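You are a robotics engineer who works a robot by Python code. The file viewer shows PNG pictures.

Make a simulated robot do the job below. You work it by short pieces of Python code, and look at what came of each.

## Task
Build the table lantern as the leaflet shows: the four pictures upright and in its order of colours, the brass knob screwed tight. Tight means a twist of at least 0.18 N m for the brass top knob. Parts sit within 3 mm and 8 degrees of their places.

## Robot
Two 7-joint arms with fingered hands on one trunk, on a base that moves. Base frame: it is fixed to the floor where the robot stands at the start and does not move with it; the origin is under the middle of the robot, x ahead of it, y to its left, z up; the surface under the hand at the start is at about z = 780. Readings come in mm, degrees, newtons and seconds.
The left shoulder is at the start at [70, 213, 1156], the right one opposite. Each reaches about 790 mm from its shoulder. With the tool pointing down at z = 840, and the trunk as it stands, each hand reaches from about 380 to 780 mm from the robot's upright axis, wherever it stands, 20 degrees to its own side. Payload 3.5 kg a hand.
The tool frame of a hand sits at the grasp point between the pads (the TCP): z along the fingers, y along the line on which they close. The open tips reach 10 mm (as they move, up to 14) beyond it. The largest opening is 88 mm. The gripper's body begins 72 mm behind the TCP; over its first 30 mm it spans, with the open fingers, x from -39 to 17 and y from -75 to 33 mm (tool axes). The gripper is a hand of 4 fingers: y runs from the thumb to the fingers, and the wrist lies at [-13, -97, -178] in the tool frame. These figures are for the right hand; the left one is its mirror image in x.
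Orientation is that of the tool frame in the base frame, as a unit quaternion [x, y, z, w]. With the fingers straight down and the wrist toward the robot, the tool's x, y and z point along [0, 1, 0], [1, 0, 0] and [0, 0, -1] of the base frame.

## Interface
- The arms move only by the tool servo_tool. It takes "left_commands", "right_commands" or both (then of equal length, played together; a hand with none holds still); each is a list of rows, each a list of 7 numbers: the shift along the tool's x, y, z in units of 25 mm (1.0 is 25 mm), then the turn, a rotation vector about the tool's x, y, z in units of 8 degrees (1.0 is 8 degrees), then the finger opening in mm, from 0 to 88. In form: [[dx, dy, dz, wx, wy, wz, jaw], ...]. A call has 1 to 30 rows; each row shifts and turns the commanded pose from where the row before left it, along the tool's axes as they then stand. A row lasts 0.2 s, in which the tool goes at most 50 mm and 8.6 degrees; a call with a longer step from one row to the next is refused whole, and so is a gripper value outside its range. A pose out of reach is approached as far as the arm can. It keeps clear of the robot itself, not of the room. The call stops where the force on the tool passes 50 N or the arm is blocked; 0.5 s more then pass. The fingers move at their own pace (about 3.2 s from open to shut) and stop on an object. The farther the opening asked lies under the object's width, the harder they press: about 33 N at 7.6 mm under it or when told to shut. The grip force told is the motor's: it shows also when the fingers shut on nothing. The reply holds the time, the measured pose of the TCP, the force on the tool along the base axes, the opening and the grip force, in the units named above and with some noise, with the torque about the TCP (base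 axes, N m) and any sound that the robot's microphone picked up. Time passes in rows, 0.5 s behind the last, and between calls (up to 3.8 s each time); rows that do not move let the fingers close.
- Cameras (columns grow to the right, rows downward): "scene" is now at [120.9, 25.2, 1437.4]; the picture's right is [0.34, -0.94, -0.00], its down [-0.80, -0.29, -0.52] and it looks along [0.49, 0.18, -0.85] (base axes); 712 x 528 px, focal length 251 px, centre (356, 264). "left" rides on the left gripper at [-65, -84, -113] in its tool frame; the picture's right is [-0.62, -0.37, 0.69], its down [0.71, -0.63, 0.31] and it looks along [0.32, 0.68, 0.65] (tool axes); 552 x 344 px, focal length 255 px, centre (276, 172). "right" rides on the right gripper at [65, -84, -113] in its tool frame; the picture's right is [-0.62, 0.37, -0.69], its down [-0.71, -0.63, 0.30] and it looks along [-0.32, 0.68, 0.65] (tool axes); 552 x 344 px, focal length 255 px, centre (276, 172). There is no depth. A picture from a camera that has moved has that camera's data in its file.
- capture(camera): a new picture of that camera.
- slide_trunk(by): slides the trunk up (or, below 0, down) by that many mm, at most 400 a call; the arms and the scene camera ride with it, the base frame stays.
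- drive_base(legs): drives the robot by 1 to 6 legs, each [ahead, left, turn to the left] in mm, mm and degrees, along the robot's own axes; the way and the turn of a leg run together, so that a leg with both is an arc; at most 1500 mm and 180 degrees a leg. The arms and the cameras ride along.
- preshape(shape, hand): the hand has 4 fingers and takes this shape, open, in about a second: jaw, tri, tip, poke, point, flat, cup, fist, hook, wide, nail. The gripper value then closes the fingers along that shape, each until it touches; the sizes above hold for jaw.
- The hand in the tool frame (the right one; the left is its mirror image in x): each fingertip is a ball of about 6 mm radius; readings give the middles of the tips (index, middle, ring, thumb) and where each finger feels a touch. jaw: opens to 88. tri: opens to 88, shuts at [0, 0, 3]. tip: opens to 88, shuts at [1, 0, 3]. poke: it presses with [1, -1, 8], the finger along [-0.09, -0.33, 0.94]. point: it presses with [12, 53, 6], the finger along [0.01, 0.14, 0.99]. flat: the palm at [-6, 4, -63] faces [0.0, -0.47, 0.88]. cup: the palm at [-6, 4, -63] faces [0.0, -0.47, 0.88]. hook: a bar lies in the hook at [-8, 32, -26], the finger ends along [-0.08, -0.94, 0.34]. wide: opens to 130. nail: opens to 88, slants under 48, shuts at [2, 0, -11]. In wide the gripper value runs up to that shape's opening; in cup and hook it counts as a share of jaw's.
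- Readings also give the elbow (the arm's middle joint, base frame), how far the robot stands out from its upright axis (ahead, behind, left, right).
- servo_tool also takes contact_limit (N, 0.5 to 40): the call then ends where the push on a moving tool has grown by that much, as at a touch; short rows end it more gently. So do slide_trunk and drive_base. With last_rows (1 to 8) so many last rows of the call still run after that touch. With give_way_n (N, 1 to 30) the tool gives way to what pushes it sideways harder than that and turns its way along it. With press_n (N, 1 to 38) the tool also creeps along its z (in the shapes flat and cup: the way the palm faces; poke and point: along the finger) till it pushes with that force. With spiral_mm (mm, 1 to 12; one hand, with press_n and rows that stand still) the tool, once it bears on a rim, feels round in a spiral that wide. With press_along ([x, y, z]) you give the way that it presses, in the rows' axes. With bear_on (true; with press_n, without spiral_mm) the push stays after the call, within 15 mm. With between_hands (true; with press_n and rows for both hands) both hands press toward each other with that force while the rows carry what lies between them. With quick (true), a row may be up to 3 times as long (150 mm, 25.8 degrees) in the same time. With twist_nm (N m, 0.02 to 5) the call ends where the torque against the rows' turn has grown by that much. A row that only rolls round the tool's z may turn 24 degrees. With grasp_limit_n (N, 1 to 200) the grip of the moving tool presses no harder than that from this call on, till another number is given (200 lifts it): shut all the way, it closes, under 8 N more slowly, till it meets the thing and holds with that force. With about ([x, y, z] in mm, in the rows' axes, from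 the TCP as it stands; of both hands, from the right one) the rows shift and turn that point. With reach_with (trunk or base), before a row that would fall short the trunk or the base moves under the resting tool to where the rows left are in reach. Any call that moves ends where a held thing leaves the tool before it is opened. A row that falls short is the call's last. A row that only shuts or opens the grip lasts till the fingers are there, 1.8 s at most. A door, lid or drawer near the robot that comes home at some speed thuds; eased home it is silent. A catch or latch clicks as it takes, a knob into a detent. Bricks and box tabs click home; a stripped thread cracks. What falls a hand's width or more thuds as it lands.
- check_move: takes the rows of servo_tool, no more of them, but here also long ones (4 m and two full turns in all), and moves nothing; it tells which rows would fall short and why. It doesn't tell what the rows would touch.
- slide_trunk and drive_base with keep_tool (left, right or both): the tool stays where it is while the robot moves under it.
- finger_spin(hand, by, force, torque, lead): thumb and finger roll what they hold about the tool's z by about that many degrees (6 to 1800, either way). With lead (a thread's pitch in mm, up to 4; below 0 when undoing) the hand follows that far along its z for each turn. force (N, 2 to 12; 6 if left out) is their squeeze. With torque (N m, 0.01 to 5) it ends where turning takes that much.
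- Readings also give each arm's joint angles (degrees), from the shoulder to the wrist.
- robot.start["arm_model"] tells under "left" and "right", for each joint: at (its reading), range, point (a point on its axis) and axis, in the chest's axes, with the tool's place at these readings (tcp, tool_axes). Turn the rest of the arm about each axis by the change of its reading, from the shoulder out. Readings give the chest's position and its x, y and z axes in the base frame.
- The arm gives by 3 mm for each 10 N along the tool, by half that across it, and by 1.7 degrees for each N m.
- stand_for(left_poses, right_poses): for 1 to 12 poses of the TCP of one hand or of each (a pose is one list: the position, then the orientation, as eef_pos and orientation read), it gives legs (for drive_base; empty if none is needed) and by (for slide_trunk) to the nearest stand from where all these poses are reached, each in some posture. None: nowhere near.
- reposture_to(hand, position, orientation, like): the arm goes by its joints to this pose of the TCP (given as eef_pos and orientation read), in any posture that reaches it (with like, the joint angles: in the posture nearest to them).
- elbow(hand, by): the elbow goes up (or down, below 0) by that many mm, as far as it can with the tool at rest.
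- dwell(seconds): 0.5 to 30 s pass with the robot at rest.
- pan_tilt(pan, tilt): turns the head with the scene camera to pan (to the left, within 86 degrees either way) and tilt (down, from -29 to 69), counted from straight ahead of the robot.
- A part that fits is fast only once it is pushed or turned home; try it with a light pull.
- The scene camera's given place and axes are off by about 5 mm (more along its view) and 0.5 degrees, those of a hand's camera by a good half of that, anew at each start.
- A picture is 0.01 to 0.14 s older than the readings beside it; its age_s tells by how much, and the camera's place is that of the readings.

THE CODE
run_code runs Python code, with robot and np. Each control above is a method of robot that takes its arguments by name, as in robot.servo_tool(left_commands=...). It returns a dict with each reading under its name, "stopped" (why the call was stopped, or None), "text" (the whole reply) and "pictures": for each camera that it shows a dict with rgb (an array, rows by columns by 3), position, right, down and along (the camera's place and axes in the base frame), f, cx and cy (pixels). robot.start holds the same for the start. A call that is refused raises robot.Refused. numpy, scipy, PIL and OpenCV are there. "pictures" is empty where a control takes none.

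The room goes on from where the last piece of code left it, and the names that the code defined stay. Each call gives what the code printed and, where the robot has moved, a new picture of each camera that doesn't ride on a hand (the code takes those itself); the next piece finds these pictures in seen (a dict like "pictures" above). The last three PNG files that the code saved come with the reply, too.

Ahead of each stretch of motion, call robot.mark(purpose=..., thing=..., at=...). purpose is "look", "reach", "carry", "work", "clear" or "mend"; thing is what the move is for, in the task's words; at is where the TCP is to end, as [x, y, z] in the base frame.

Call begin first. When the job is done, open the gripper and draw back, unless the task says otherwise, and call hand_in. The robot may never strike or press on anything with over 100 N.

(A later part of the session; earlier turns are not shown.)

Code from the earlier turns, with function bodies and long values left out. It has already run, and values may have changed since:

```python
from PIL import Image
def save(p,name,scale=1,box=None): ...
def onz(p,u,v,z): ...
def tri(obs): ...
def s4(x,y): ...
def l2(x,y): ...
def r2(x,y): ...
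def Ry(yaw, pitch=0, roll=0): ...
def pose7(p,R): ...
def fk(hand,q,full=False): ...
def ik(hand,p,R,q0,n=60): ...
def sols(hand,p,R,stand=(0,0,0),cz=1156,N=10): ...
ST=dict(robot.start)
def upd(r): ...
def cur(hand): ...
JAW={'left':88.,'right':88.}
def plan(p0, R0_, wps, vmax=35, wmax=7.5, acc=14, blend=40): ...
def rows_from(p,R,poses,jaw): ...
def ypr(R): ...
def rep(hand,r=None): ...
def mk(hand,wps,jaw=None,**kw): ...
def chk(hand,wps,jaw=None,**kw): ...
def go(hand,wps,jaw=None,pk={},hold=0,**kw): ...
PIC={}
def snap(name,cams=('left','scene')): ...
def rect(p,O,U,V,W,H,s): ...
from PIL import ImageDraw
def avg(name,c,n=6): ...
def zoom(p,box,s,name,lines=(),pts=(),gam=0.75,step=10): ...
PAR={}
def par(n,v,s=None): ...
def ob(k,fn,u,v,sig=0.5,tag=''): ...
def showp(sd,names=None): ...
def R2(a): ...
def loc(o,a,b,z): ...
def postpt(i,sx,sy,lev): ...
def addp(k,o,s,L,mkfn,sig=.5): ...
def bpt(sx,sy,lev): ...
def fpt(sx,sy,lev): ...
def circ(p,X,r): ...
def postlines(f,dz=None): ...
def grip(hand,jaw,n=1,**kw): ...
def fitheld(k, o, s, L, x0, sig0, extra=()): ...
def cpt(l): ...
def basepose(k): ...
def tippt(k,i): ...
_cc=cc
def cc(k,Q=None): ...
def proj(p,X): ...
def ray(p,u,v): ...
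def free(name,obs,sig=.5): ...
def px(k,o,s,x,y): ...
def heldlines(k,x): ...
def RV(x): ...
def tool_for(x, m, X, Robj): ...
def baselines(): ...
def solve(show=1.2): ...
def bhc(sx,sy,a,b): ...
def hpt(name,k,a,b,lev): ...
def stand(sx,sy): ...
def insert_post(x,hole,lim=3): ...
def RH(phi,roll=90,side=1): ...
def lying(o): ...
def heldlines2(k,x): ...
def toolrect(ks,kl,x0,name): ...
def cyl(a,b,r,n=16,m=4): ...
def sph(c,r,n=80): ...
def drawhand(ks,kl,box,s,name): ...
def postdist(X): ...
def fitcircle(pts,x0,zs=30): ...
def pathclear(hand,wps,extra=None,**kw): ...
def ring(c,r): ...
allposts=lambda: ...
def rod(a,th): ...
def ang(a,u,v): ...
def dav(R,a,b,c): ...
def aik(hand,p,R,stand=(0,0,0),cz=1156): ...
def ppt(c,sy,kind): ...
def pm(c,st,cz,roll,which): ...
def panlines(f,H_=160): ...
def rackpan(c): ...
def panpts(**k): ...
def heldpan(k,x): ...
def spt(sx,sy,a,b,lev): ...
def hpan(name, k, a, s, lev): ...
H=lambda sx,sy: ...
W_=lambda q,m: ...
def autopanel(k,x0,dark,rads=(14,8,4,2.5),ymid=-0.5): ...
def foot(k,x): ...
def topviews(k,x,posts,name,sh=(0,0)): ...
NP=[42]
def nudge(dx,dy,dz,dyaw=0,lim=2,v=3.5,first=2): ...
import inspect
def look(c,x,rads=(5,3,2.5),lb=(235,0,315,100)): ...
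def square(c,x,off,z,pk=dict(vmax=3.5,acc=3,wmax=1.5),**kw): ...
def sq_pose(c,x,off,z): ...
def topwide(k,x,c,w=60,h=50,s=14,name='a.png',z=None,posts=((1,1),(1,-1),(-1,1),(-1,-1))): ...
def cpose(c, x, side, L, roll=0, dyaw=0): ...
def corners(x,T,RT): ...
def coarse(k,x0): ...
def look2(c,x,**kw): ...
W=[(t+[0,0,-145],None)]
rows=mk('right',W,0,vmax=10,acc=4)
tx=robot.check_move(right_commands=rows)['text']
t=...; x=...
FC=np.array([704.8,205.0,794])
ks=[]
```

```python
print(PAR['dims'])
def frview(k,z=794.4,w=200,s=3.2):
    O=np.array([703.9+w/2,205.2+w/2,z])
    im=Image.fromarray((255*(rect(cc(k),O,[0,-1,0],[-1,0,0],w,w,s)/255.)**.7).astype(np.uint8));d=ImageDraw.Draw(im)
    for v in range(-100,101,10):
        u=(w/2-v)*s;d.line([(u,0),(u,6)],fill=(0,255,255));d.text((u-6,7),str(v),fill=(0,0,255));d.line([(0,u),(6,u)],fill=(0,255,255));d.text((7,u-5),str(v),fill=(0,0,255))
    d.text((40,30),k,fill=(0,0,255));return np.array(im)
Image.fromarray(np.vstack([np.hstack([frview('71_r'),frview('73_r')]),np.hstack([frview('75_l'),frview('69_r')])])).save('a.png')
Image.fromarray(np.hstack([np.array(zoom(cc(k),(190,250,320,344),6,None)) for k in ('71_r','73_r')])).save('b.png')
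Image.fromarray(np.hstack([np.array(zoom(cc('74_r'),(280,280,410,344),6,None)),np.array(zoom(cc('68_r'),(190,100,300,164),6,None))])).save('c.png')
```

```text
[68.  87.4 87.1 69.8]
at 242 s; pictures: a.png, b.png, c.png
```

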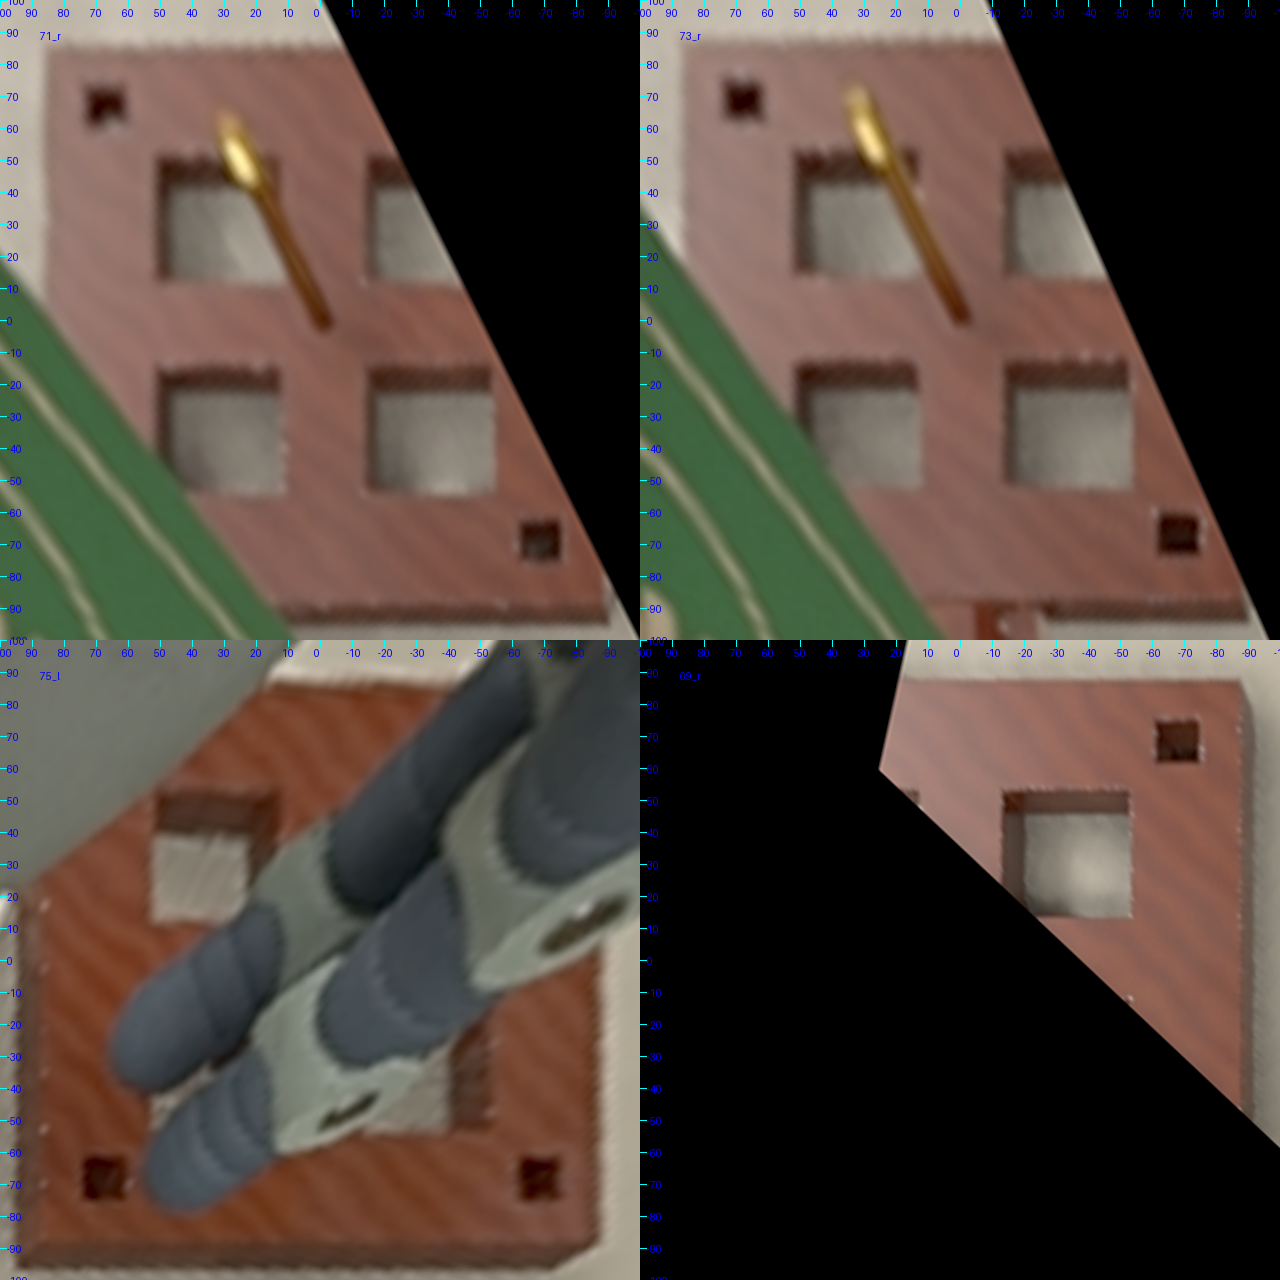

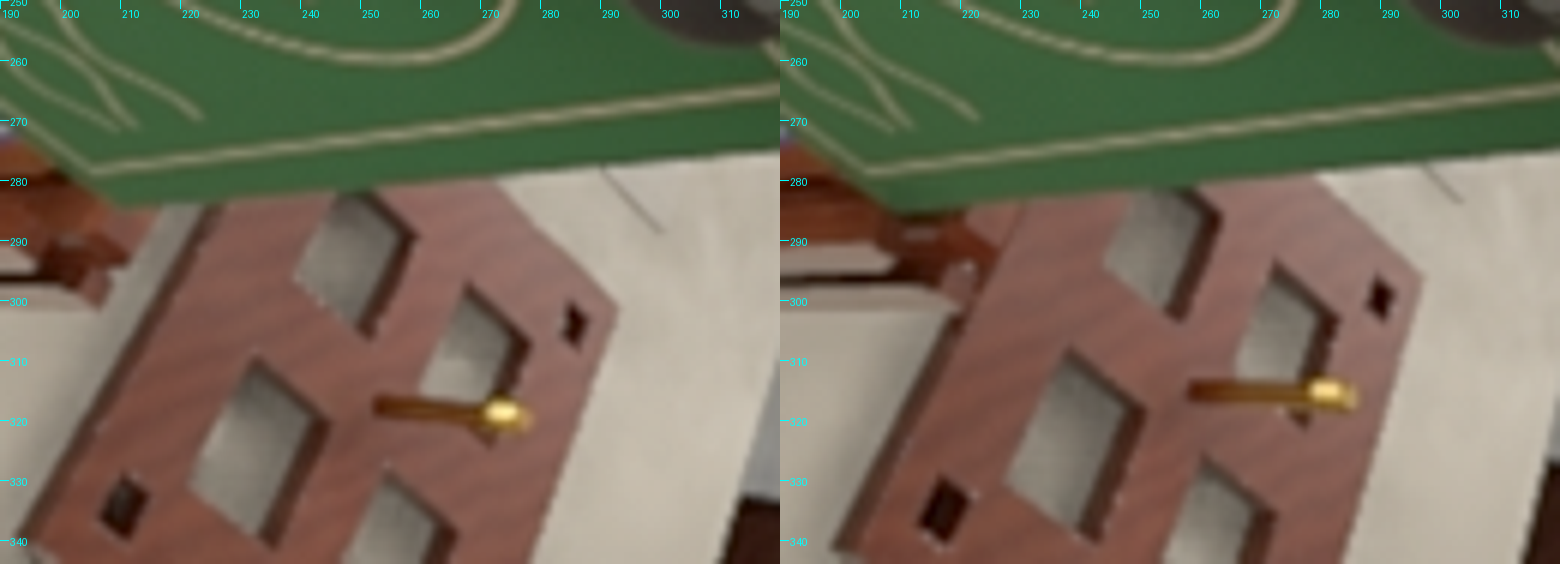

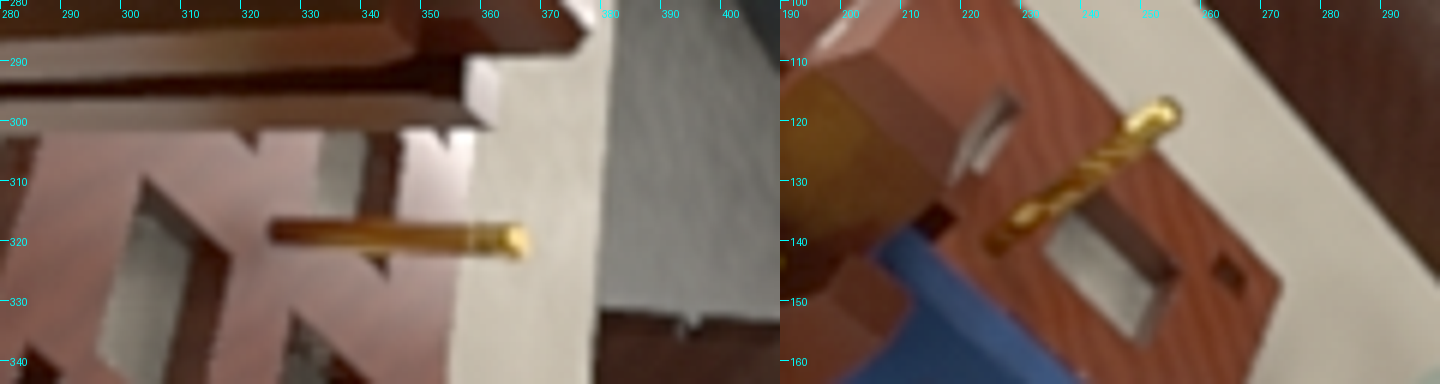

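```python
for rl in (22,-22): print(rl,Ry(45,0,rl).T@[0,0,76])
print(ST['stands out'],ST['trunk travel left (down, up)'],ST['robot x, y, heading'],ST['chest position'],robot.start['stands out'])
RL=22 if (Ry(45,0,22).T@[0,0,76])[0]>0 else -22
res=[]
for sx_ in (-1,40,80):
  for sy_ in (62,110,160):
    for hd in (17.6,25,33):
      for cz in (1156,1100,1050):
        S=(sx_,sy_,hd)
        f=[aik('right',p_,Ry(y_,0,RL),S,cz)[0] for p_,y_ in (([704,205,790],45),([704,205,900],45),([620,203,1020],46),([424,198,1020],47),([424,198,985],47))]
        ro=max(((min(aik('right',p_,Ry(y_),S,cz)[0] for p_ in ([525,-33,832],[525,-33,1000],[424,198,1130],[424,198,1040])),y_) for y_ in (30,60,90,120)))
        kn=max(((min(aik('right',p_,Ry(y_),S,cz)[0] for p_ in ([362,-70,792],[362,-70,1000],[424,198,1090])),y_) for y_ in (30,60,90,120)))
        res.append((round(min(min(f),ro[0],kn[0])),S,cz,np.round(f).tolist(),np.round(ro).tolist(),np.round(kn).tolist()))
for r_ in sorted(res,key=lambda a:-a[0])[:25]: print(r_)
print([r_ for r_ in res if r_[1][:2]==(-1,62)])
```

```text
22 [ 28.5   0.  -70.5]
-22 [-28.5   0.  -70.5]
[640.0, 265.0, 415.0, 271.0] [-720.0, 120.0] [-1.1, 62.3, 17.6] [3.3, 62.3, 1156.6] [550.0, 265.0, 409.0, 344.0]
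(9, (-1, 160, 25), 1050, [12.0, 19.0, 37.0, 15.0, 12.0], [16.0, 90.0], [9.0, 90.0])
(8, (-1, 110, 33), 1050, [24.0, 30.0, 34.0, 13.0, 10.0], [16.0, 90.0], [8.0, 120.0])
(7, (-1, 62, 33), 1050, [15.0, 22.0, 37.0, 18.0, 15.0], [16.0, 90.0], [7.0, 120.0])
(7, (-1, 110, 33), 1100, [16.0, 29.0, 38.0, 9.0, 7.0], [20.0, 120.0], [11.0, 120.0])
(6, (-1, 160, 33), 1050, [29.0, 34.0, 30.0, 10.0, 6.0], [9.0, 120.0], [8.0, 90.0])
(6, (40, 110, 17.6), 1050, [14.0, 21.0, 42.0, 18.0, 15.0], [17.0, 120.0], [6.0, 120.0])
(6, (40, 160, 17.6), 1100, [15.0, 28.0, 43.0, 8.0, 6.0], [23.0, 120.0], [12.0, 120.0])
(6, (40, 160, 17.6), 1050, [23.0, 29.0, 39.0, 13.0, 10.0], [17.0, 90.0], [6.0, 120.0])
(5, (40, 110, 25), 1050, [32.0, 37.0, 38.0, 12.0, 8.0], [15.0, 90.0], [5.0, 120.0])
(4, (40, 110, 25), 1100, [25.0, 36.0, 43.0, 7.0, 5.0], [20.0, 120.0], [4.0, 120.0])
(3, (-1, 62, 33), 1100, [3.0, 21.0, 43.0, 14.0, 12.0], [23.0, 90.0], [7.0, 120.0])
(3, (-1, 160, 33), 1100, [22.0, 33.0, 35.0, 5.0, 3.0], [16.0, 120.0], [16.0, 120.0])
(3, (40, 160, 25), 1050, [37.0, 42.0, 34.0, 7.0, 3.0], [14.0, 90.0], [8.0, 120.0])
(2, (-1, 160, 33), 1156, [6.0, 29.0, 41.0, 2.0, 2.0], [20.0, 120.0], [14.0, 120.0])
(2, (40, 62, 25), 1050, [23.0, 29.0, 40.0, 18.0, 14.0], [16.0, 90.0], [2.0, 120.0])
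(2, (40, 110, 17.6), 1100, [2.0, 20.0, 46.0, 14.0, 12.0], [24.0, 120.0], [8.0, 120.0])
(2, (40, 110, 25), 1156, [11.0, 32.0, 48.0, 4.0, 4.0], [26.0, 120.0], [2.0, 120.0])
(2, (40, 110, 33), 1050, [44.0, 48.0, 31.0, 5.0, 2.0], [13.0, 90.0], [2.0, 120.0])
(1, (40, 62, 25), 1100, [15.0, 28.0, 44.0, 13.0, 11.0], [22.0, 120.0], [1.0, 120.0])
(1, (80, 160, 17.6), 1050, [43.0, 48.0, 37.0, 5.0, 1.0], [15.0, 90.0], [4.0, 120.0])
(0, (40, 160, 25), 1100, [31.0, 41.0, 38.0, 2.0, 0.0], [19.0, 120.0], [10.0, 120.0])
(0, (80, 110, 17.6), 1050, [38.0, 42.0, 40.0, 10.0, 7.0], [14.0, 120.0], [-0.0, 120.0])
(-1, (40, 160, 25), 1156, [19.0, 38.0, 45.0, -1.0, -1.0], [20.0, 120.0], [7.0, 120.0])
(-1, (80, 110, 17.6), 1100, [31.0, 41.0, 44.0, 6.0, 4.0], [20.0, 120.0], [-1.0, 120.0])
(-2, (40, 62, 33), 1100, [32.0, 42.0, 40.0, 6.0, 4.0], [19.0, 120.0], [-2.0, 120.0])
[(-50, (-1, 62, 17.6), 1156, [-50.0, -50.0, 35.0, 26.0, 26.0], [39.0, 120.0], [13.0, 120.0]), (-50, (-1, 62, 17.6), 1100, [-50.0, -50.0, 32.0, 28.0, 27.0], [33.0, 120.0], [12.0, 120.0]), (-50, (-1, 62, 17.6), 1050, [-50.0, -50.0, 26.0, 32.0, 29.0], [28.0, 120.0], [9.0, 120.0]), (-50, (-1, 62, 25), 1156, [-50.0, -50.0, 47.0, 19.0, 19.0], [31.0, 120.0], [8.0, 120.0]), (-50, (-1, 62, 25), 1100, [-50.0, -50.0, 45.0, 21.0, 19.0], [25.0, 120.0], [10.0, 120.0]), (-50, (-1, 62, 25), 1050, [-50.0, -50.0, 40.0, 25.0, 22.0], [19.0, 120.0], [7.0, 120.0]), (-50, (-1, 62, 33), 1156, [-50.0, 16.0, 48.0, 11.0, 11.0], [28.0, 120.0], [4.0, 120.0]), (3, (-1, 62, 33), 1100, [3.0, 21.0, 43.0, 14.0, 12.0], [23.0, 90.0], [7.0, 120.0]), (7, (-1, 62, 33), 1050, [15.0, 22.0, 37.0, 18.0, 15.0], [16.0, 90.0], [7.0, 120.0])]
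at 242 s; pictures: none, as the robot has not moved
```

```python
p=cc('75_s')
print('leaflet bottom',onz(p,238,204,779),onz(p,340,236,779))
zoom(p,(220,100,440,270),5,'a.png')
print(Ry(-45,0,-22).T@[0,0,76])
res=[]
for sx_ in (-1,40,80):
  for sy_ in (20,62,110,160):
    for hd in (-15,-8,0,8):
      for cz in (1156,1100):
        S=(sx_,sy_,hd)
        f=[aik('left',p_,Ry(y_,0,-22),S,cz)[0] for p_,y_ in (([704,205,790],-45),([704,205,900],-45),([620,203,1020],-44),([424,198,1020],-43),([424,198,985],-43))]
        ro=max(((min(aik('right',p_,Ry(y_),S,cz)[0] for p_ in ([525,-33,832],[525,-33,1000],[424,198,1130],[424,198,1040])),y_) for y_ in (30,60,90,120)))
        kn=max(((min(aik('right',p_,Ry(y_),S,cz)[0] for p_ in ([362,-70,792],[362,-70,1000],[424,198,1090])),y_) for y_ in (30,60,90,120)))
        res.append((round(min(min(f),ro[0],kn[0])),S,cz,np.round(f).tolist(),np.round(ro).tolist(),np.round(kn).tolist()))
for r_ in sorted(res,key=lambda a:-a[0])[:15]: print(r_)
```

```text
leaflet bottom [639.9 764.8 779. ] [625.8 340.7 779. ]
[-28.5   0.  -70.5]
(6, (80, 62, 0), 1100, [6.0, 22.0, 53.0, 8.0, 6.0], [30.0, 90.0], [10.0, 120.0])
(6, (80, 160, 0), 1100, [7.0, 23.0, 55.0, 8.0, 6.0], [33.0, 120.0], [11.0, 120.0])
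(5, (80, 110, 0), 1100, [9.0, 24.0, 55.0, 7.0, 5.0], [33.0, 120.0], [11.0, 120.0])
(4, (40, 62, -15), 1100, [15.0, 28.0, 46.0, 6.0, 4.0], [13.0, 60.0], [10.0, 60.0])
(3, (80, 20, -8), 1100, [23.0, 34.0, 46.0, 5.0, 3.0], [14.0, 60.0], [7.0, 90.0])
(2, (40, 110, -15), 1100, [19.0, 31.0, 48.0, 4.0, 2.0], [22.0, 60.0], [20.0, 90.0])
(2, (40, 160, -15), 1156, [2.0, 27.0, 53.0, 2.0, 2.0], [31.0, 60.0], [24.0, 90.0])
(2, (40, 160, -15), 1100, [19.0, 31.0, 51.0, 4.0, 2.0], [31.0, 60.0], [26.0, 90.0])
(2, (80, 20, -8), 1156, [8.0, 30.0, 50.0, 3.0, 2.0], [15.0, 90.0], [4.0, 90.0])
(1, (40, 110, -15), 1156, [1.0, 27.0, 53.0, 2.0, 1.0], [23.0, 60.0], [21.0, 90.0])
(0, (80, 62, -8), 1100, [27.0, 38.0, 48.0, 2.0, 0.0], [22.0, 60.0], [16.0, 120.0])
(-1, (80, 62, -8), 1156, [14.0, 34.0, 49.0, -1.0, -1.0], [23.0, 90.0], [15.0, 120.0])
(-1, (80, 160, -8), 1100, [29.0, 39.0, 50.0, 1.0, -1.0], [34.0, 90.0], [20.0, 120.0])
(-2, (80, 110, -8), 1156, [17.0, 36.0, 48.0, -2.0, -2.0], [31.0, 90.0], [16.0, 120.0])
(-2, (80, 110, -8), 1100, [29.0, 39.0, 50.0, 1.0, -2.0], [31.0, 90.0], [18.0, 120.0])
at 242 s; pictures: a.png
```

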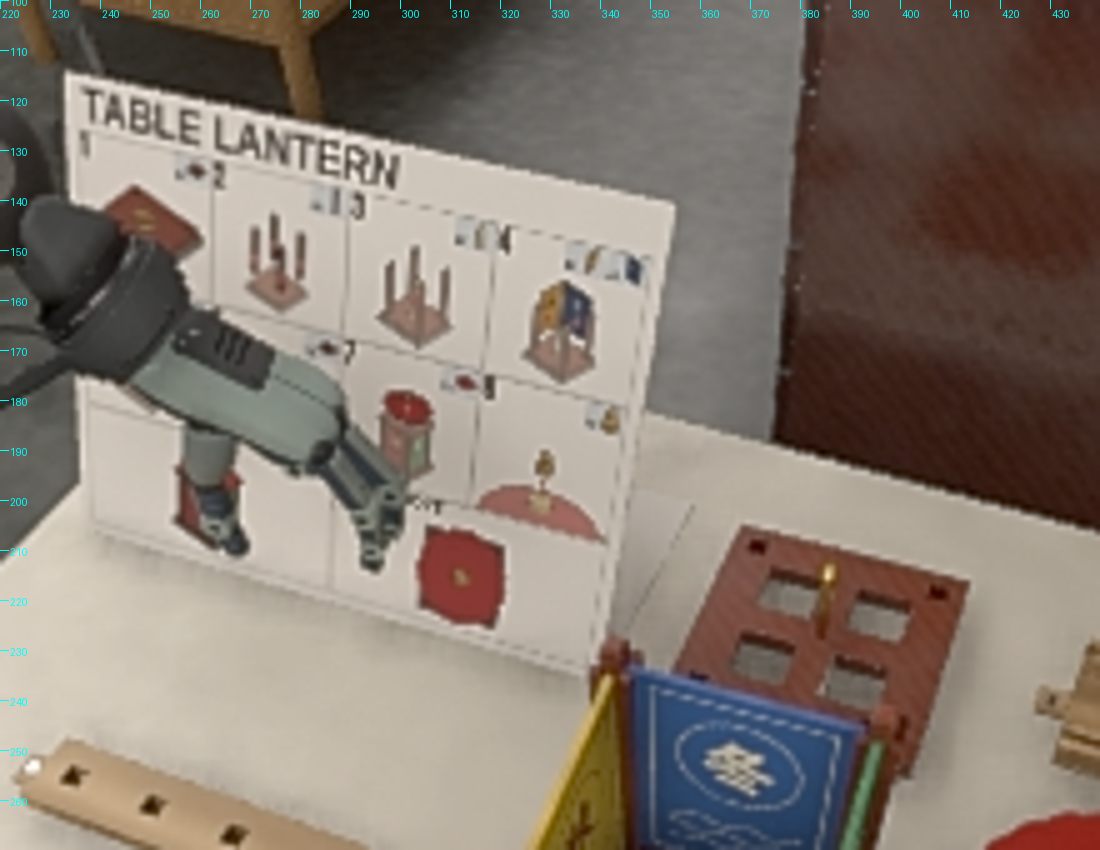

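```python
print(ST['left_elbow'],ST['right_elbow'],ST['right_joint angles'])
for S,cz in [((-1,62,33),1050),((40,110,17.6),1050),((40,80,22),1060),((30,110,22),1060),((20,130,22),1060),((0,120,15),1156)]:
    print(S,cz)
    for nm,p_,R_ in [('fpick',[704,205,790],Ry(45,0,22)),('fplace',[424,198,985],Ry(47,0,22)),('rpick',[525,-33,832],Ry(70)),('rhigh',[424,198,1120],Ry(90)),('rplace',[424,198,1040],Ry(90)),('kpick60',[362,-70,792],Ry(60)),('kpick90',[362,-70,792],Ry(90)),('kmid',[420,-30,1000],Ry(90)),('kplace',[424,198,1075],Ry(90))]:
        m,q,e=aik('right',p_,R_,S,cz);print('  ',nm,round(m),None if q is None else np.round(q),None if q is None else np.round(e))
    p=dict(cc('75_l'));Rz=RV([0,0,S[2]-17.6]);p['position']=Rz@(p['position']-[-1,62,0])+[S[0],S[1],cz-1156]
    for k in ('right','down','along'): p[k]=Rz@p[k]
    print('  left cam',p['position'],[np.round(proj(p,np.r_[H(a,b)[:2],989])).tolist() for a in (1,-1) for b in (1,-1)])
```

```text
[221.0, 450.1, 1264.3] [353.2, 1.9, 1314.8] [128.2, -6.9, 30.8, 89.1, -15.3, -69.0, -123.6]
(-1, 62, 33) 1050
   fpick 15 [ 94.  30.  61.  40.  28. -34. -59.] [ 470.  -38. 1055.]
   fplace 15 [152.  46.  50. 129.  38.  -8.  -9.] [ 385. -181. 1235.]
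   rpick 23 [127.   3. -37. 121. -59.  10. -58.] [ 403.   27. 1209.]
   rhigh 20 [146.  44.  77. 102.  64. -40. -69.] [ 390. -161. 1239.]
   rplace 29 [141.  47.  72. 114.  54. -30. -63.] [ 405. -169. 1217.]
   kpick60 -50 None None
   kpick90 -1 [ 170.   47.  -35.  145.   -6.   -5. -105.] [ 348. -242. 1230.]
   kmid 9 [158. -14. -46. 131. -72. -23. -57.] [ 257.   30. 1313.]
   kplace 26 [144.  46.  74. 109.  58. -34. -65.] [ 399. -167. 1226.]
  left cam [ 268.7  579.9 1018.2] [[156.0, -30.0], [176.0, -90.0], [232.0, -167.0], [242.0, -217.0]]
(40, 110, 17.6) 1050
   fpick 14 [ 95.  14.  57.  39.  23. -36. -54.] [ 466.  -28. 1058.]
   fplace 15 [155.  27.  49. 129.  19.  -9.  -2.] [ 333. -141. 1290.]
   rpick 24 [144.  72.  31. 120.  39. -14. -94.] [ 335. -311. 1121.]
   rhigh 26 [144.  34.  82. 102.  54. -44. -66.] [ 366. -159. 1259.]
   rplace 30 [138.  36.  78. 114.  47. -32. -61.] [ 385. -166. 1236.]
   kpick60 -50 None None
   kpick90 0 [ 158.   45.  -17.  144.   -4.   -8. -107.] [ 335. -248. 1227.]
   kmid 7 [ 163.   85.   57.  130.   77.  -44. -100.] [ 290. -342. 1093.]
   kplace 29 [141.  35.  80. 110.  50. -37. -62.] [ 376. -164. 1246.]
  left cam [ 437.6  537.7 1018.2] [[194.0, -76.0], [192.0, -109.0], [343.0, -352.0], [284.0, -291.0]]
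(40, 80, 22) 1060
   fpick 18 [ 95.  17.  56.  43.  22. -32. -51.] [ 479.  -43. 1068.]
   fplace 14 [154.  26.  49. 130.  21.  -5.   1.] [ 356. -143. 1298.]
   rpick 21 [146.  76.  28. 123.  42.  -9. -92.] [ 355. -331. 1115.]
   rhigh 27 [143.  34.  81. 104.  55. -40. -62.] [ 388. -165. 1266.]
   rplace 29 [137.  37.  78. 115.  47. -28. -58.] [ 408. -168. 1243.]
   kpick60 -50 None None
   kpick90 -4 [ 153.   44.  -16.  148.   -7.    1. -105.] [ 376. -245. 1231.]
   kmid 6 [164. -17. -30. 135. -67. -21. -58.] [ 255.   15. 1328.]
   kplace 30 [140.  36.  80. 111.  50. -33. -59.] [ 399. -168. 1253.]
  left cam [ 403.6  536.9 1028.2] [[196.0, -50.0], [199.0, -98.0], [335.0, -285.0], [291.0, -269.0]]
(30, 110, 22) 1060
   fpick 18 [ 94.  21.  58.  43.  23. -34. -55.] [ 472.  -31. 1066.]
   fplace 12 [157.  30.  43. 132.  19.  -7.  -3.] [ 339. -140. 1296.]
   rpick 24 [ 134.   88.   46.  120.   54.  -11. -103.] [ 321. -322. 1068.]
   rhigh 25 [145.  39.  79. 106.  56. -42. -66.] [ 374. -161. 1259.]
   rplace 26 [140.  42.  75. 118.  48. -30. -61.] [ 391. -167. 1237.]
   kpick60 -50 None None
   kpick90 1 [ 161.   48.  -25.  143.   -5.   -8. -110.] [ 342. -242. 1229.]
   kmid 8 [162. -12. -35. 132. -67. -26. -61.] [ 264.   22. 1331.]
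   kplace 28 [142.  41.  77. 113.  51. -36. -62.] [ 383. -166. 1247.]
  left cam [ 393.6  566.9 1028.2] [[192.0, -54.0], [195.0, -98.0], [310.0, -260.0], [278.0, -253.0]]
(20, 130, 22) 1060
   fpick 14 [ 93.  22.  60.  39.  26. -37. -60.] [ 462.  -17. 1061.]
   fplace 12 [157.  37.  43. 132.  23.  -9.  -9.] [ 336. -149. 1279.]
   rpick 28 [130.   7. -28. 116. -51.   1. -63.] [ 407.    2. 1228.]
   rhigh 24 [146.  42.  78. 106.  57. -44. -69.] [ 361. -157. 1253.]
   rplace 26 [141.  45.  73. 118.  48. -32. -65.] [ 377. -164. 1231.]
   kpick60 -5 [164.  47. -35. 149. -12.  13. -93.] [ 323. -226. 1234.]
   kpick90 5 [ 107.    1.  -41.  139.  -79.   10. -111.] [ 442.   44. 1128.]
   kmid 12 [157. -11. -41. 128. -71. -27. -63.] [ 276.   41. 1323.]
   kplace 27 [143.  44.  75. 113.  52. -37. -66.] [ 369. -162. 1241.]
  left cam [ 383.6  586.9 1028.2] [[187.0, -53.0], [192.0, -95.0], [293.0, -240.0], [268.0, -239.0]]
(0, 120, 15) 1156
   fpick -50 None None
   fplace 21 [137.  19.  40. 123.   9.   4. -15.] [ 347.  -91. 1351.]
   rpick 45 [117.  48.  26.  99.   7. -14. -90.] [ 369. -221. 1228.]
   rhigh 36 [132.  34.  77. 108.  47. -31. -71.] [ 353. -157. 1324.]
   rplace 30 [138.  25.  53. 114.  20. -22. -62.] [ 342. -116. 1352.]
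   kpick60 12 [120.  47.   1. 132. -16.  21. -94.] [ 362. -230. 1230.]
   kpick90 22 [ 121.   51.    5.  122.   -5.   -7. -115.] [ 354. -242. 1231.]
   kmid 18 [ 151.   78.   40.  126.   56.  -31. -108.] [ 254. -329. 1215.]
   kplace 32 [135.  31.  64. 112.  33. -27. -66.] [ 348. -142. 1338.]
  left cam [ 416.6  529.2 1124.2] [[266.0, 51.0], [246.0, 1.0], [378.0, -77.0], [323.0, -102.0]]
at 242 s; pictures: none, as the robot has not moved
```

```python
SA=np.array([45,125,25.]);Sn=np.array(ST['robot x, y, heading'])
def pre(P,Rm,Sa,Sn):
    Rz=RV([0,0,Sn[2]-Sa[2]]);return Rz@(np.array(P,float)-[Sa[0],Sa[1],0])+[Sn[0],Sn[1],0],Rz@Rm
RF=Ry(44.85,0,22)
P1,R1=pre([660,200,1030],RF,SA,Sn);print(P1,aik('right',[704,205,788],RF,SA))
t,R=cur('right')
W=[(t+[0,0,80],None),([470,150,1045],Ry(110,0,8)),(P1,R1)]
pk=dict(vmax=36,acc=10,wmax=8.3,blend=28)
chk('right',W,32,**pk);pathclear('right',W,**pk)
```

```text
[ 618.4   57.5 1030. ] (np.float64(17.31206692898988), array([ 82.3,  25.3,  61.1,  42.3,  17.3, -28.7, -60.5]), array([ 492.2,  -18.4, 1105.6]))
24 every row is in reach
right fingertips at the last pose, as now bent (base frame): [[619.0, 67.0, 1032.0], [627.0, 56.0, 1027.0], [641.0, 23.0, 1075.0], [613.0, 55.0, 1030.0]]
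post clearance [ 37.3  43.7  58.4  69.8  70.8  69.4  70.   70.4  63.6  59.4  57.   56.2  57.1  59.   62.2  60.1  61.7  71.4  86.4 103.9 117.  124.9 130.1 132.3] zmin [ 962.4  978.8 1004.7 1030.6 1036.4 1037.1 1037.9 1038.8 1039.8 1040.9 1042.1 1042.6 1042.8 1042.  1040.5 1038.8 1037.  1035.1 1033.  1030.7 1028.3
 1026.5 1025.3 1024.8]
at 242 s; pictures: scene
```

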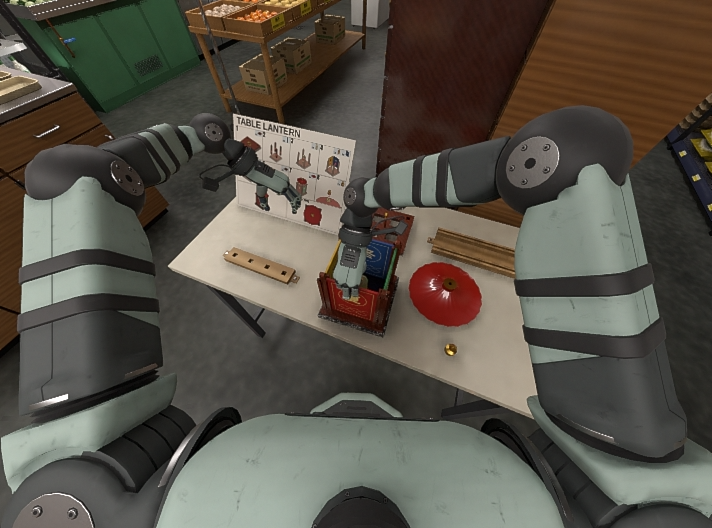

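```python
robot.mark(purpose='clear',thing='red picture panel',at=(t+[0,0,80]).tolist())
grip('right',32,1)
robot.mark(purpose='reach',thing='top frame',at=[704,205,791])
rows=mk('right',W,32,**pk)
for i,row in enumerate(rows):
    if i>=4: row[6]=88
JAW['right']=88
r=upd(robot.servo_tool(right_commands=rows));rep('right',r)
r=upd(robot.preshape(shape='tip',hand='right'));rep('right',r);print(ST['right_fingertips'])
def shots(N=3):
    n=str(NP[0]);NP[0]+=1
    for cam in ('right','left','scene'): avg(n,cam,N)
    print('pictures',n);return n
n=shots(5)
Image.fromarray(np.hstack([np.array(zoom(cc(k),(305,215,410,345),7,None,allposts(),gam=.7)) for k in ('75_s',n+'_s')])).save('a.png')
Image.fromarray(np.hstack([np.array(zoom(cc(k),(230,0,430,200),4,None,[],gam=.7)) for k in ('75_l',n+'_l')])).save('b.png')
zoom(cc(n+'_r'),(0,0,552,344),2,'c.png',step=50)
```

```text
t=244.0 right p=[355.  193.6 956.1] yaw,tiltx,tilty=[-176.11, -0.66, 0.46] F=[1.0, -0.1, 0.2] M=[0.02, 0.02, -0.01] w=28.0 g=0.1 stopped=None
   > left_mean force: [-0.11, -0.11, -0.08]
   > right_mean force: [0.06, 0.27, 0.25]
   > right joints allow a turn about the tool's z of: [160.0, -20.0]
   tips [[6.6, 22.1, 4.3], [-6.6, 21.7, 4.3], [-21.5, -5.9, -46.7], [0.1, -22.1, 2.8]]
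t=249.8 right p=[ 618.8   56.  1032.8] yaw,tiltx,tilty=[37.52, -13.04, 17.29] F=[0.3, 0.3, -0.6] M=[0.05, -0.01, 0.01] w=84.8 g=0.0 stopped=None
   > right joints allow a turn about the tool's z of: [100.0, -70.0]
t=250.7 right p=[ 618.7   56.  1032.6] yaw,tiltx,tilty=[37.52, -13.04, 17.29] F=[-0.1, 0.1, 0.5] M=[0.03, -0.04, -0.03] w=83.3 g=0.0 stopped=None
[[-0.2, 49.8, 2.1], [-7.7, -2.9, -38.1], [-21.5, -5.9, -46.7], [-0.1, -49.7, 0.8]]
pictures 81
at 251 s; pictures: scene, a.png, b.png, c.png
```

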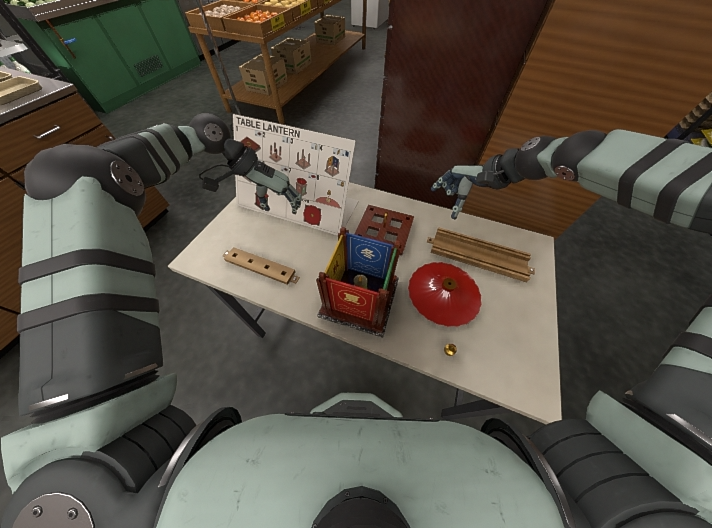

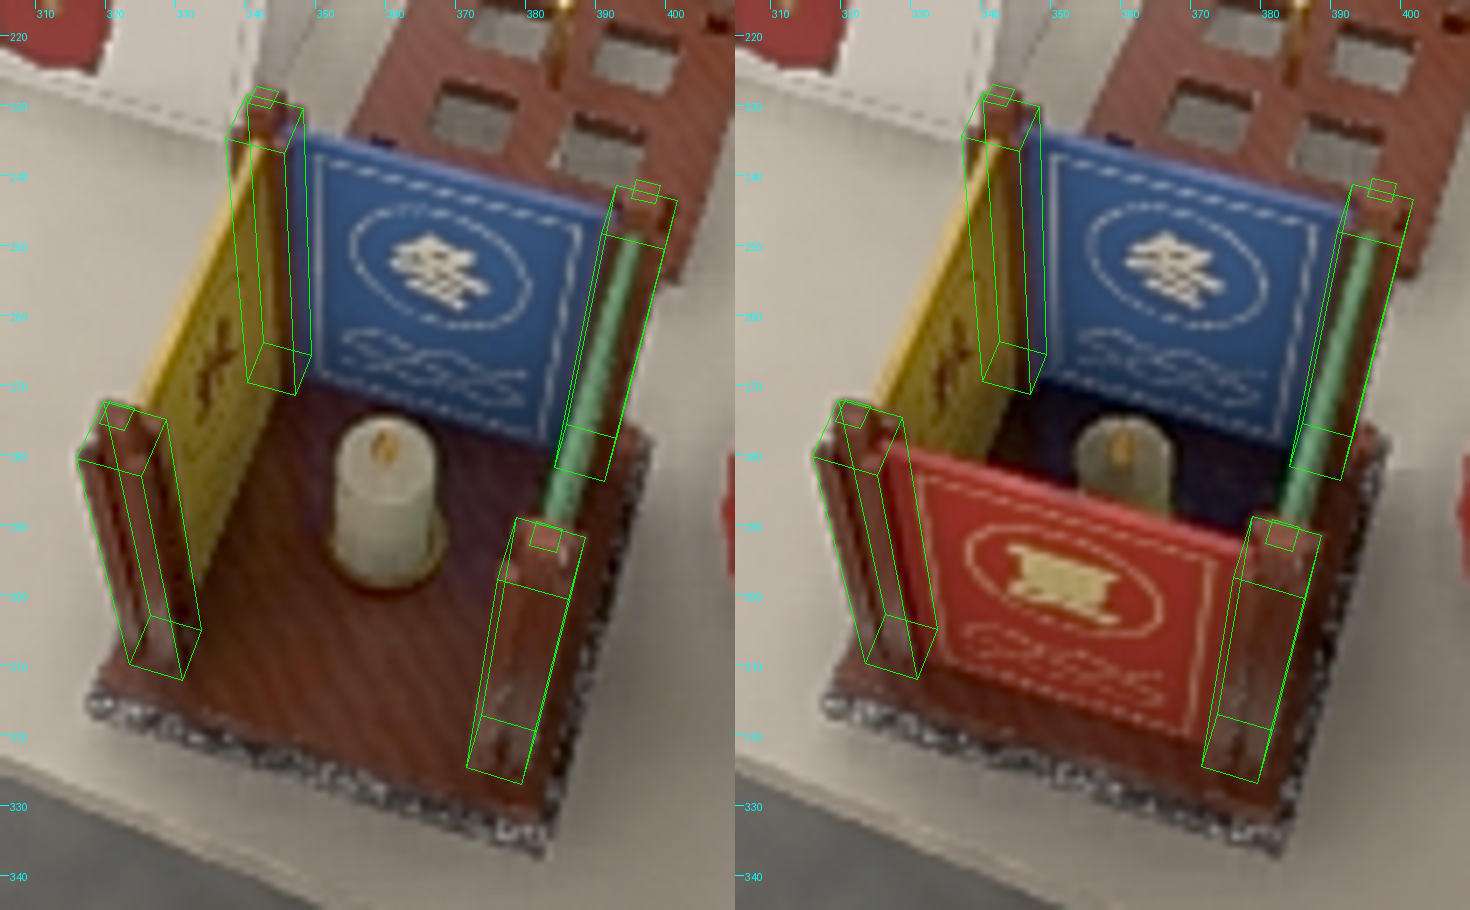

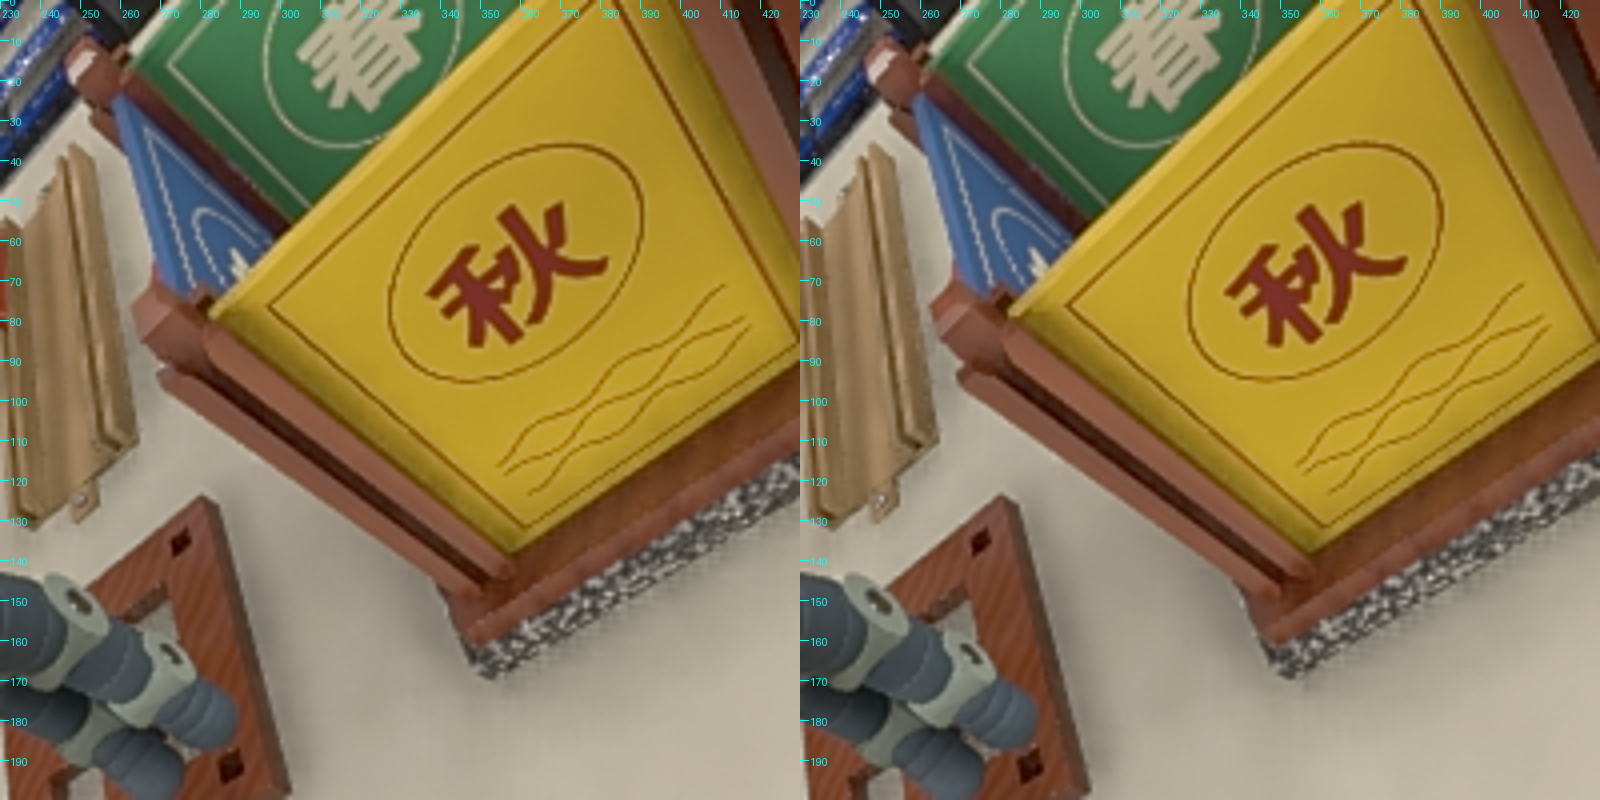

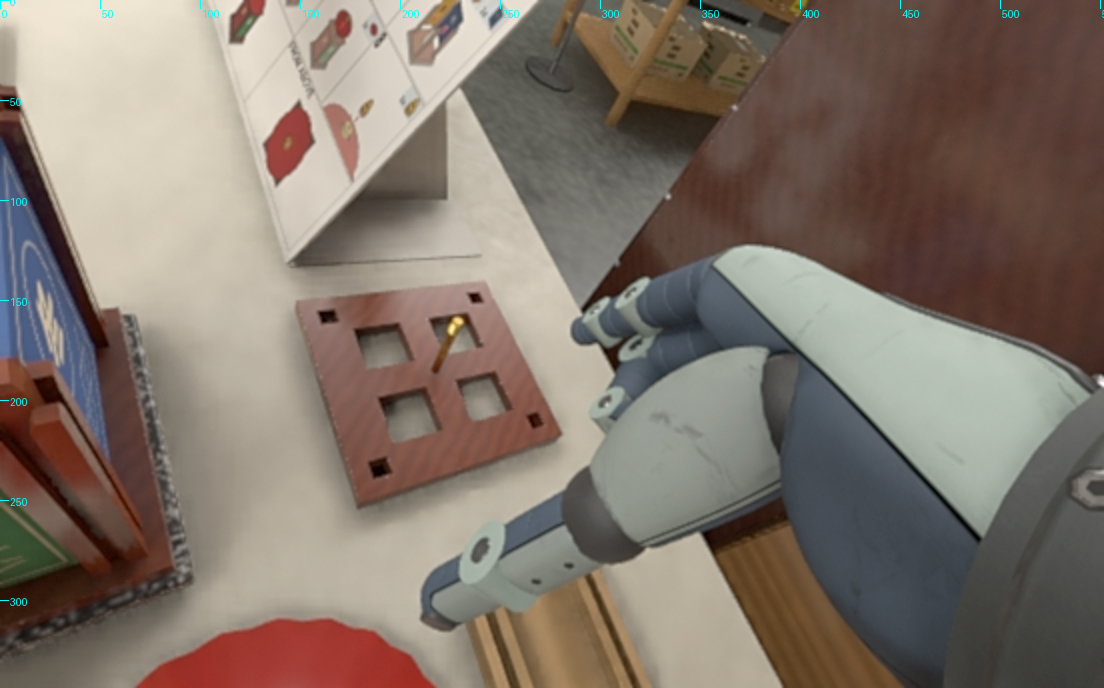

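```python
p=cc('81_r');t,R=p['tcp']
for u,v in ((303,203),(317,172),(298,210)):
    o,d=ray(p,u,v);o=R.T@(o-t);d=R.T@d;print('middle joint',o+d*(-1.5-o[0])/d[0])
r=upd(robot.drive_base(legs=[[65,42,7.4]]));rep('right',r);print(ST['robot x, y, heading'])
n=shots()
def frlines(c,Rf,pin=True):
    L=[];sq=lambda x0,x1,y0,y1,z:[[x0,y0,z],[x1,y0,z],[x1,y1,z],[x0,y1,z],[x0,y0,z]]
    L.append(sq(-87.2,87.2,-87.2,87.2,0))
    for a in (1,-1):
        for b in (1,-1): L+=[sq(a*13,a*53,b*13,b*53,0),sq(a*61.5,a*74.5,b*61.5,b*74.5,0)]
    if pin: L.append([[0,0,0],[0,0,70]])
    return [np.array(c)+np.array(l,float)@Rf.T for l in L]
FC=np.array([703.9,205.2,794.4])
zoom(cc('81_r'),(130,120,300,270),6,'a.png',frlines(FC,RV([0,0,-.15])))
zoom(cc(n+'_r'),(0,0,552,344),2,'c.png',frlines(FC,RV([0,0,-.15])),step=50)
```

```text
middle joint [ -1.5   4.9 -23.6]
middle joint [ -1.5  31.6 -24.6]
middle joint [ -1.5   0.1 -21.9]
t=252.5 right p=[ 659.6  197.9 1033.3] yaw,tiltx,tilty=[44.69, -15.14, 15.45] F=[0.7, -0.2, 0.2] M=[-0.01, -0.02, -0.03] w=83.3 g=0.1 stopped=None
[44.2, 123.5, 24.6]
pictures 82
at 252 s; pictures: scene, a.png, c.png
```

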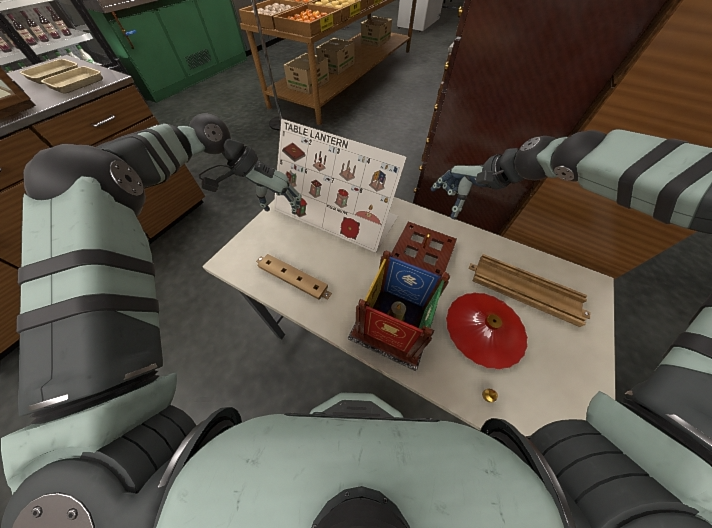

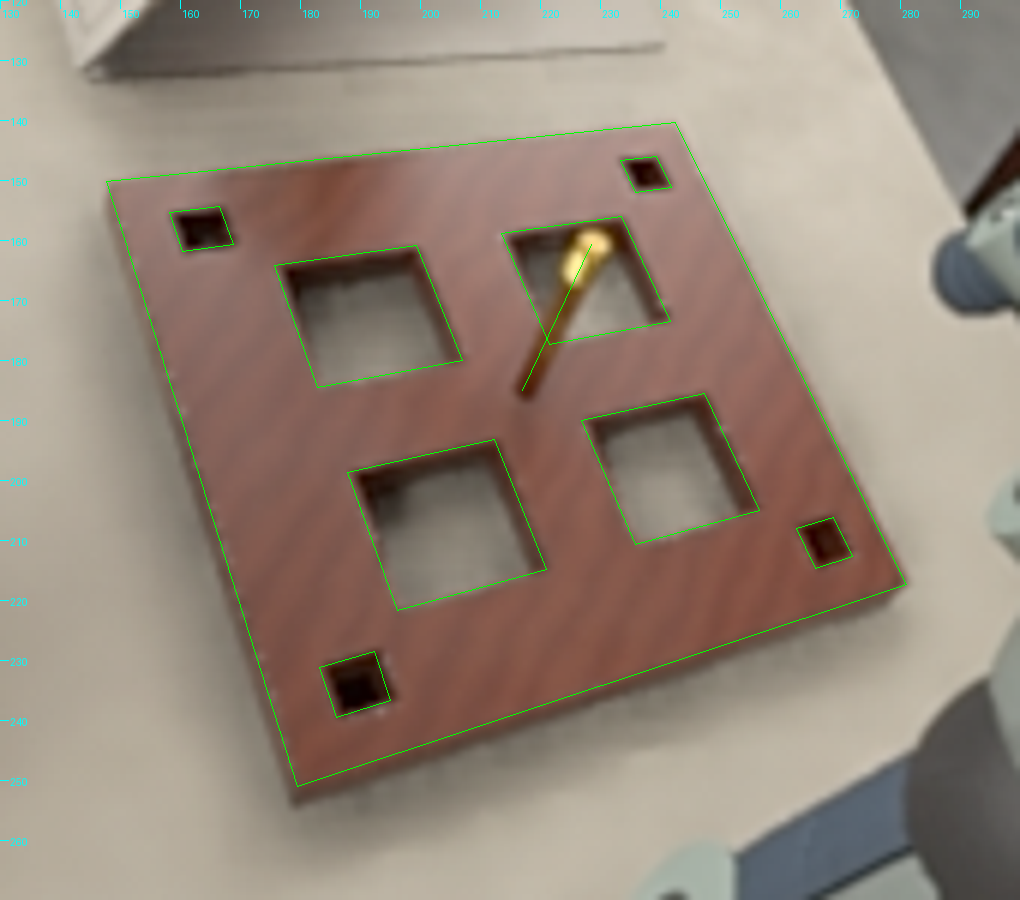

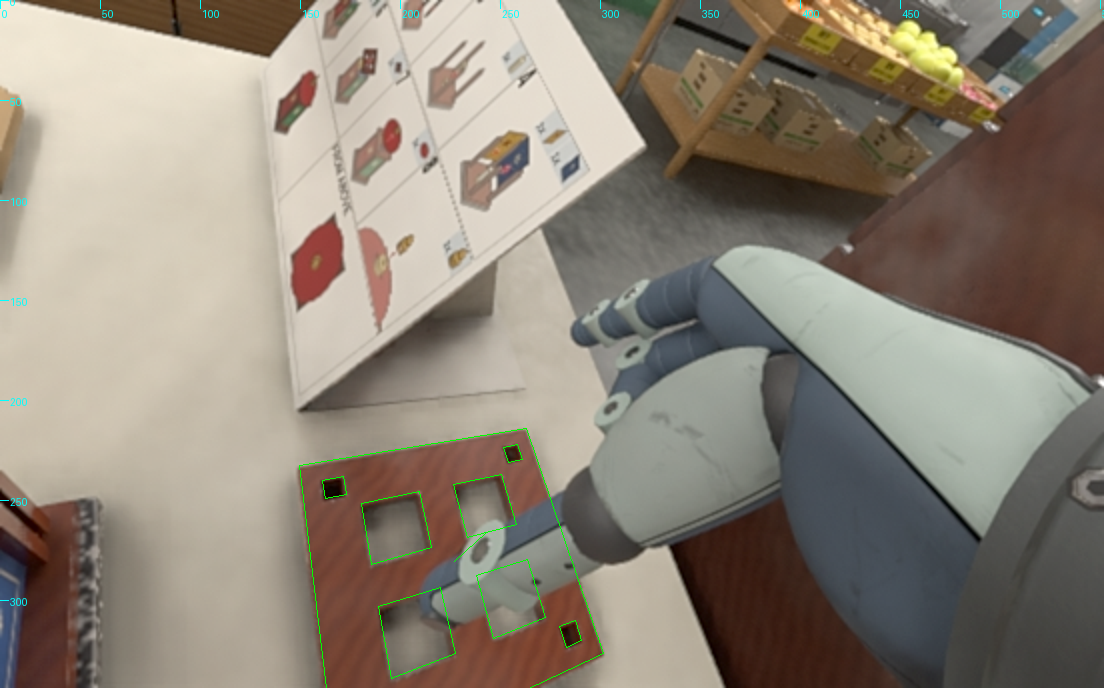

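```python
TF=lambda z:np.array([703.9,205.2,z])-RF@[0,0,3]
W=[(TF(930),RF),(TF(822),RF)]
pk=dict(vmax=28,acc=7,wmax=8,blend=35)
chk('right',W+[(TF(785),RF)],62,**pk);pathclear('right',W+[(TF(785),RF)],**pk)
r=go('right',W,62,pk=pk);print(ST['right_fingertips'],ST['right_elbow'],ST['chest position'])
n=shots();t,R=cc(n+'_r')['tcp']
tp=[t+R@np.array(ST['right_fingertips'][i]) for i in (0,3)];print(tp)
L=[[a,np.r_[a[:2],794.4]] for a in tp]+[ring(np.r_[a[:2],794.4],6) for a in tp]
zoom(cc(n+'_r'),(60,20,420,344),3,'c.png',frlines(FC,RV([0,0,-.15]))+L,step=50)
```

```text
13 every row is in reach
right fingertips at the last pose, as now bent (base frame): [[740.0, 240.0, 785.0], [720.0, 187.0, 820.0], [728.0, 174.0, 822.0], [671.0, 170.0, 786.0]]
post clearance [141.4 142.3 145.6 146.2 137.7 128.1 117.7 108.5 103.6 103.4 103.4 103.4 103.4] zmin [1023.8 1013.3  996.6  973.7  948.8  923.2  896.6  869.5  842.3  817.2  798.8  787.3  782.5]
t=255.2 right p=[704.8 205.7 823.7] yaw,tiltx,tilty=[44.81, -15.37, 15.52] F=[0.1, 0.7, 0.4] M=[-0.02, 0.01, 0.0] w=59.7 g=0.1 stopped=None
   > right joints allow a turn about the tool's z of: [90.0, -30.0]
[[0.2, 35.6, 2.9], [-7.9, -3.1, -39.3], [-21.5, -5.9, -46.7], [-0.1, -37.8, 1.5]] [496.8, -61.3, 1161.0] [51.1, 127.1, 1156.5]
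pictures 83
[array([729.1, 231.7, 821.1]), array([677.7, 179.4, 822.3])]
at 255 s; pictures: scene, c.png
```

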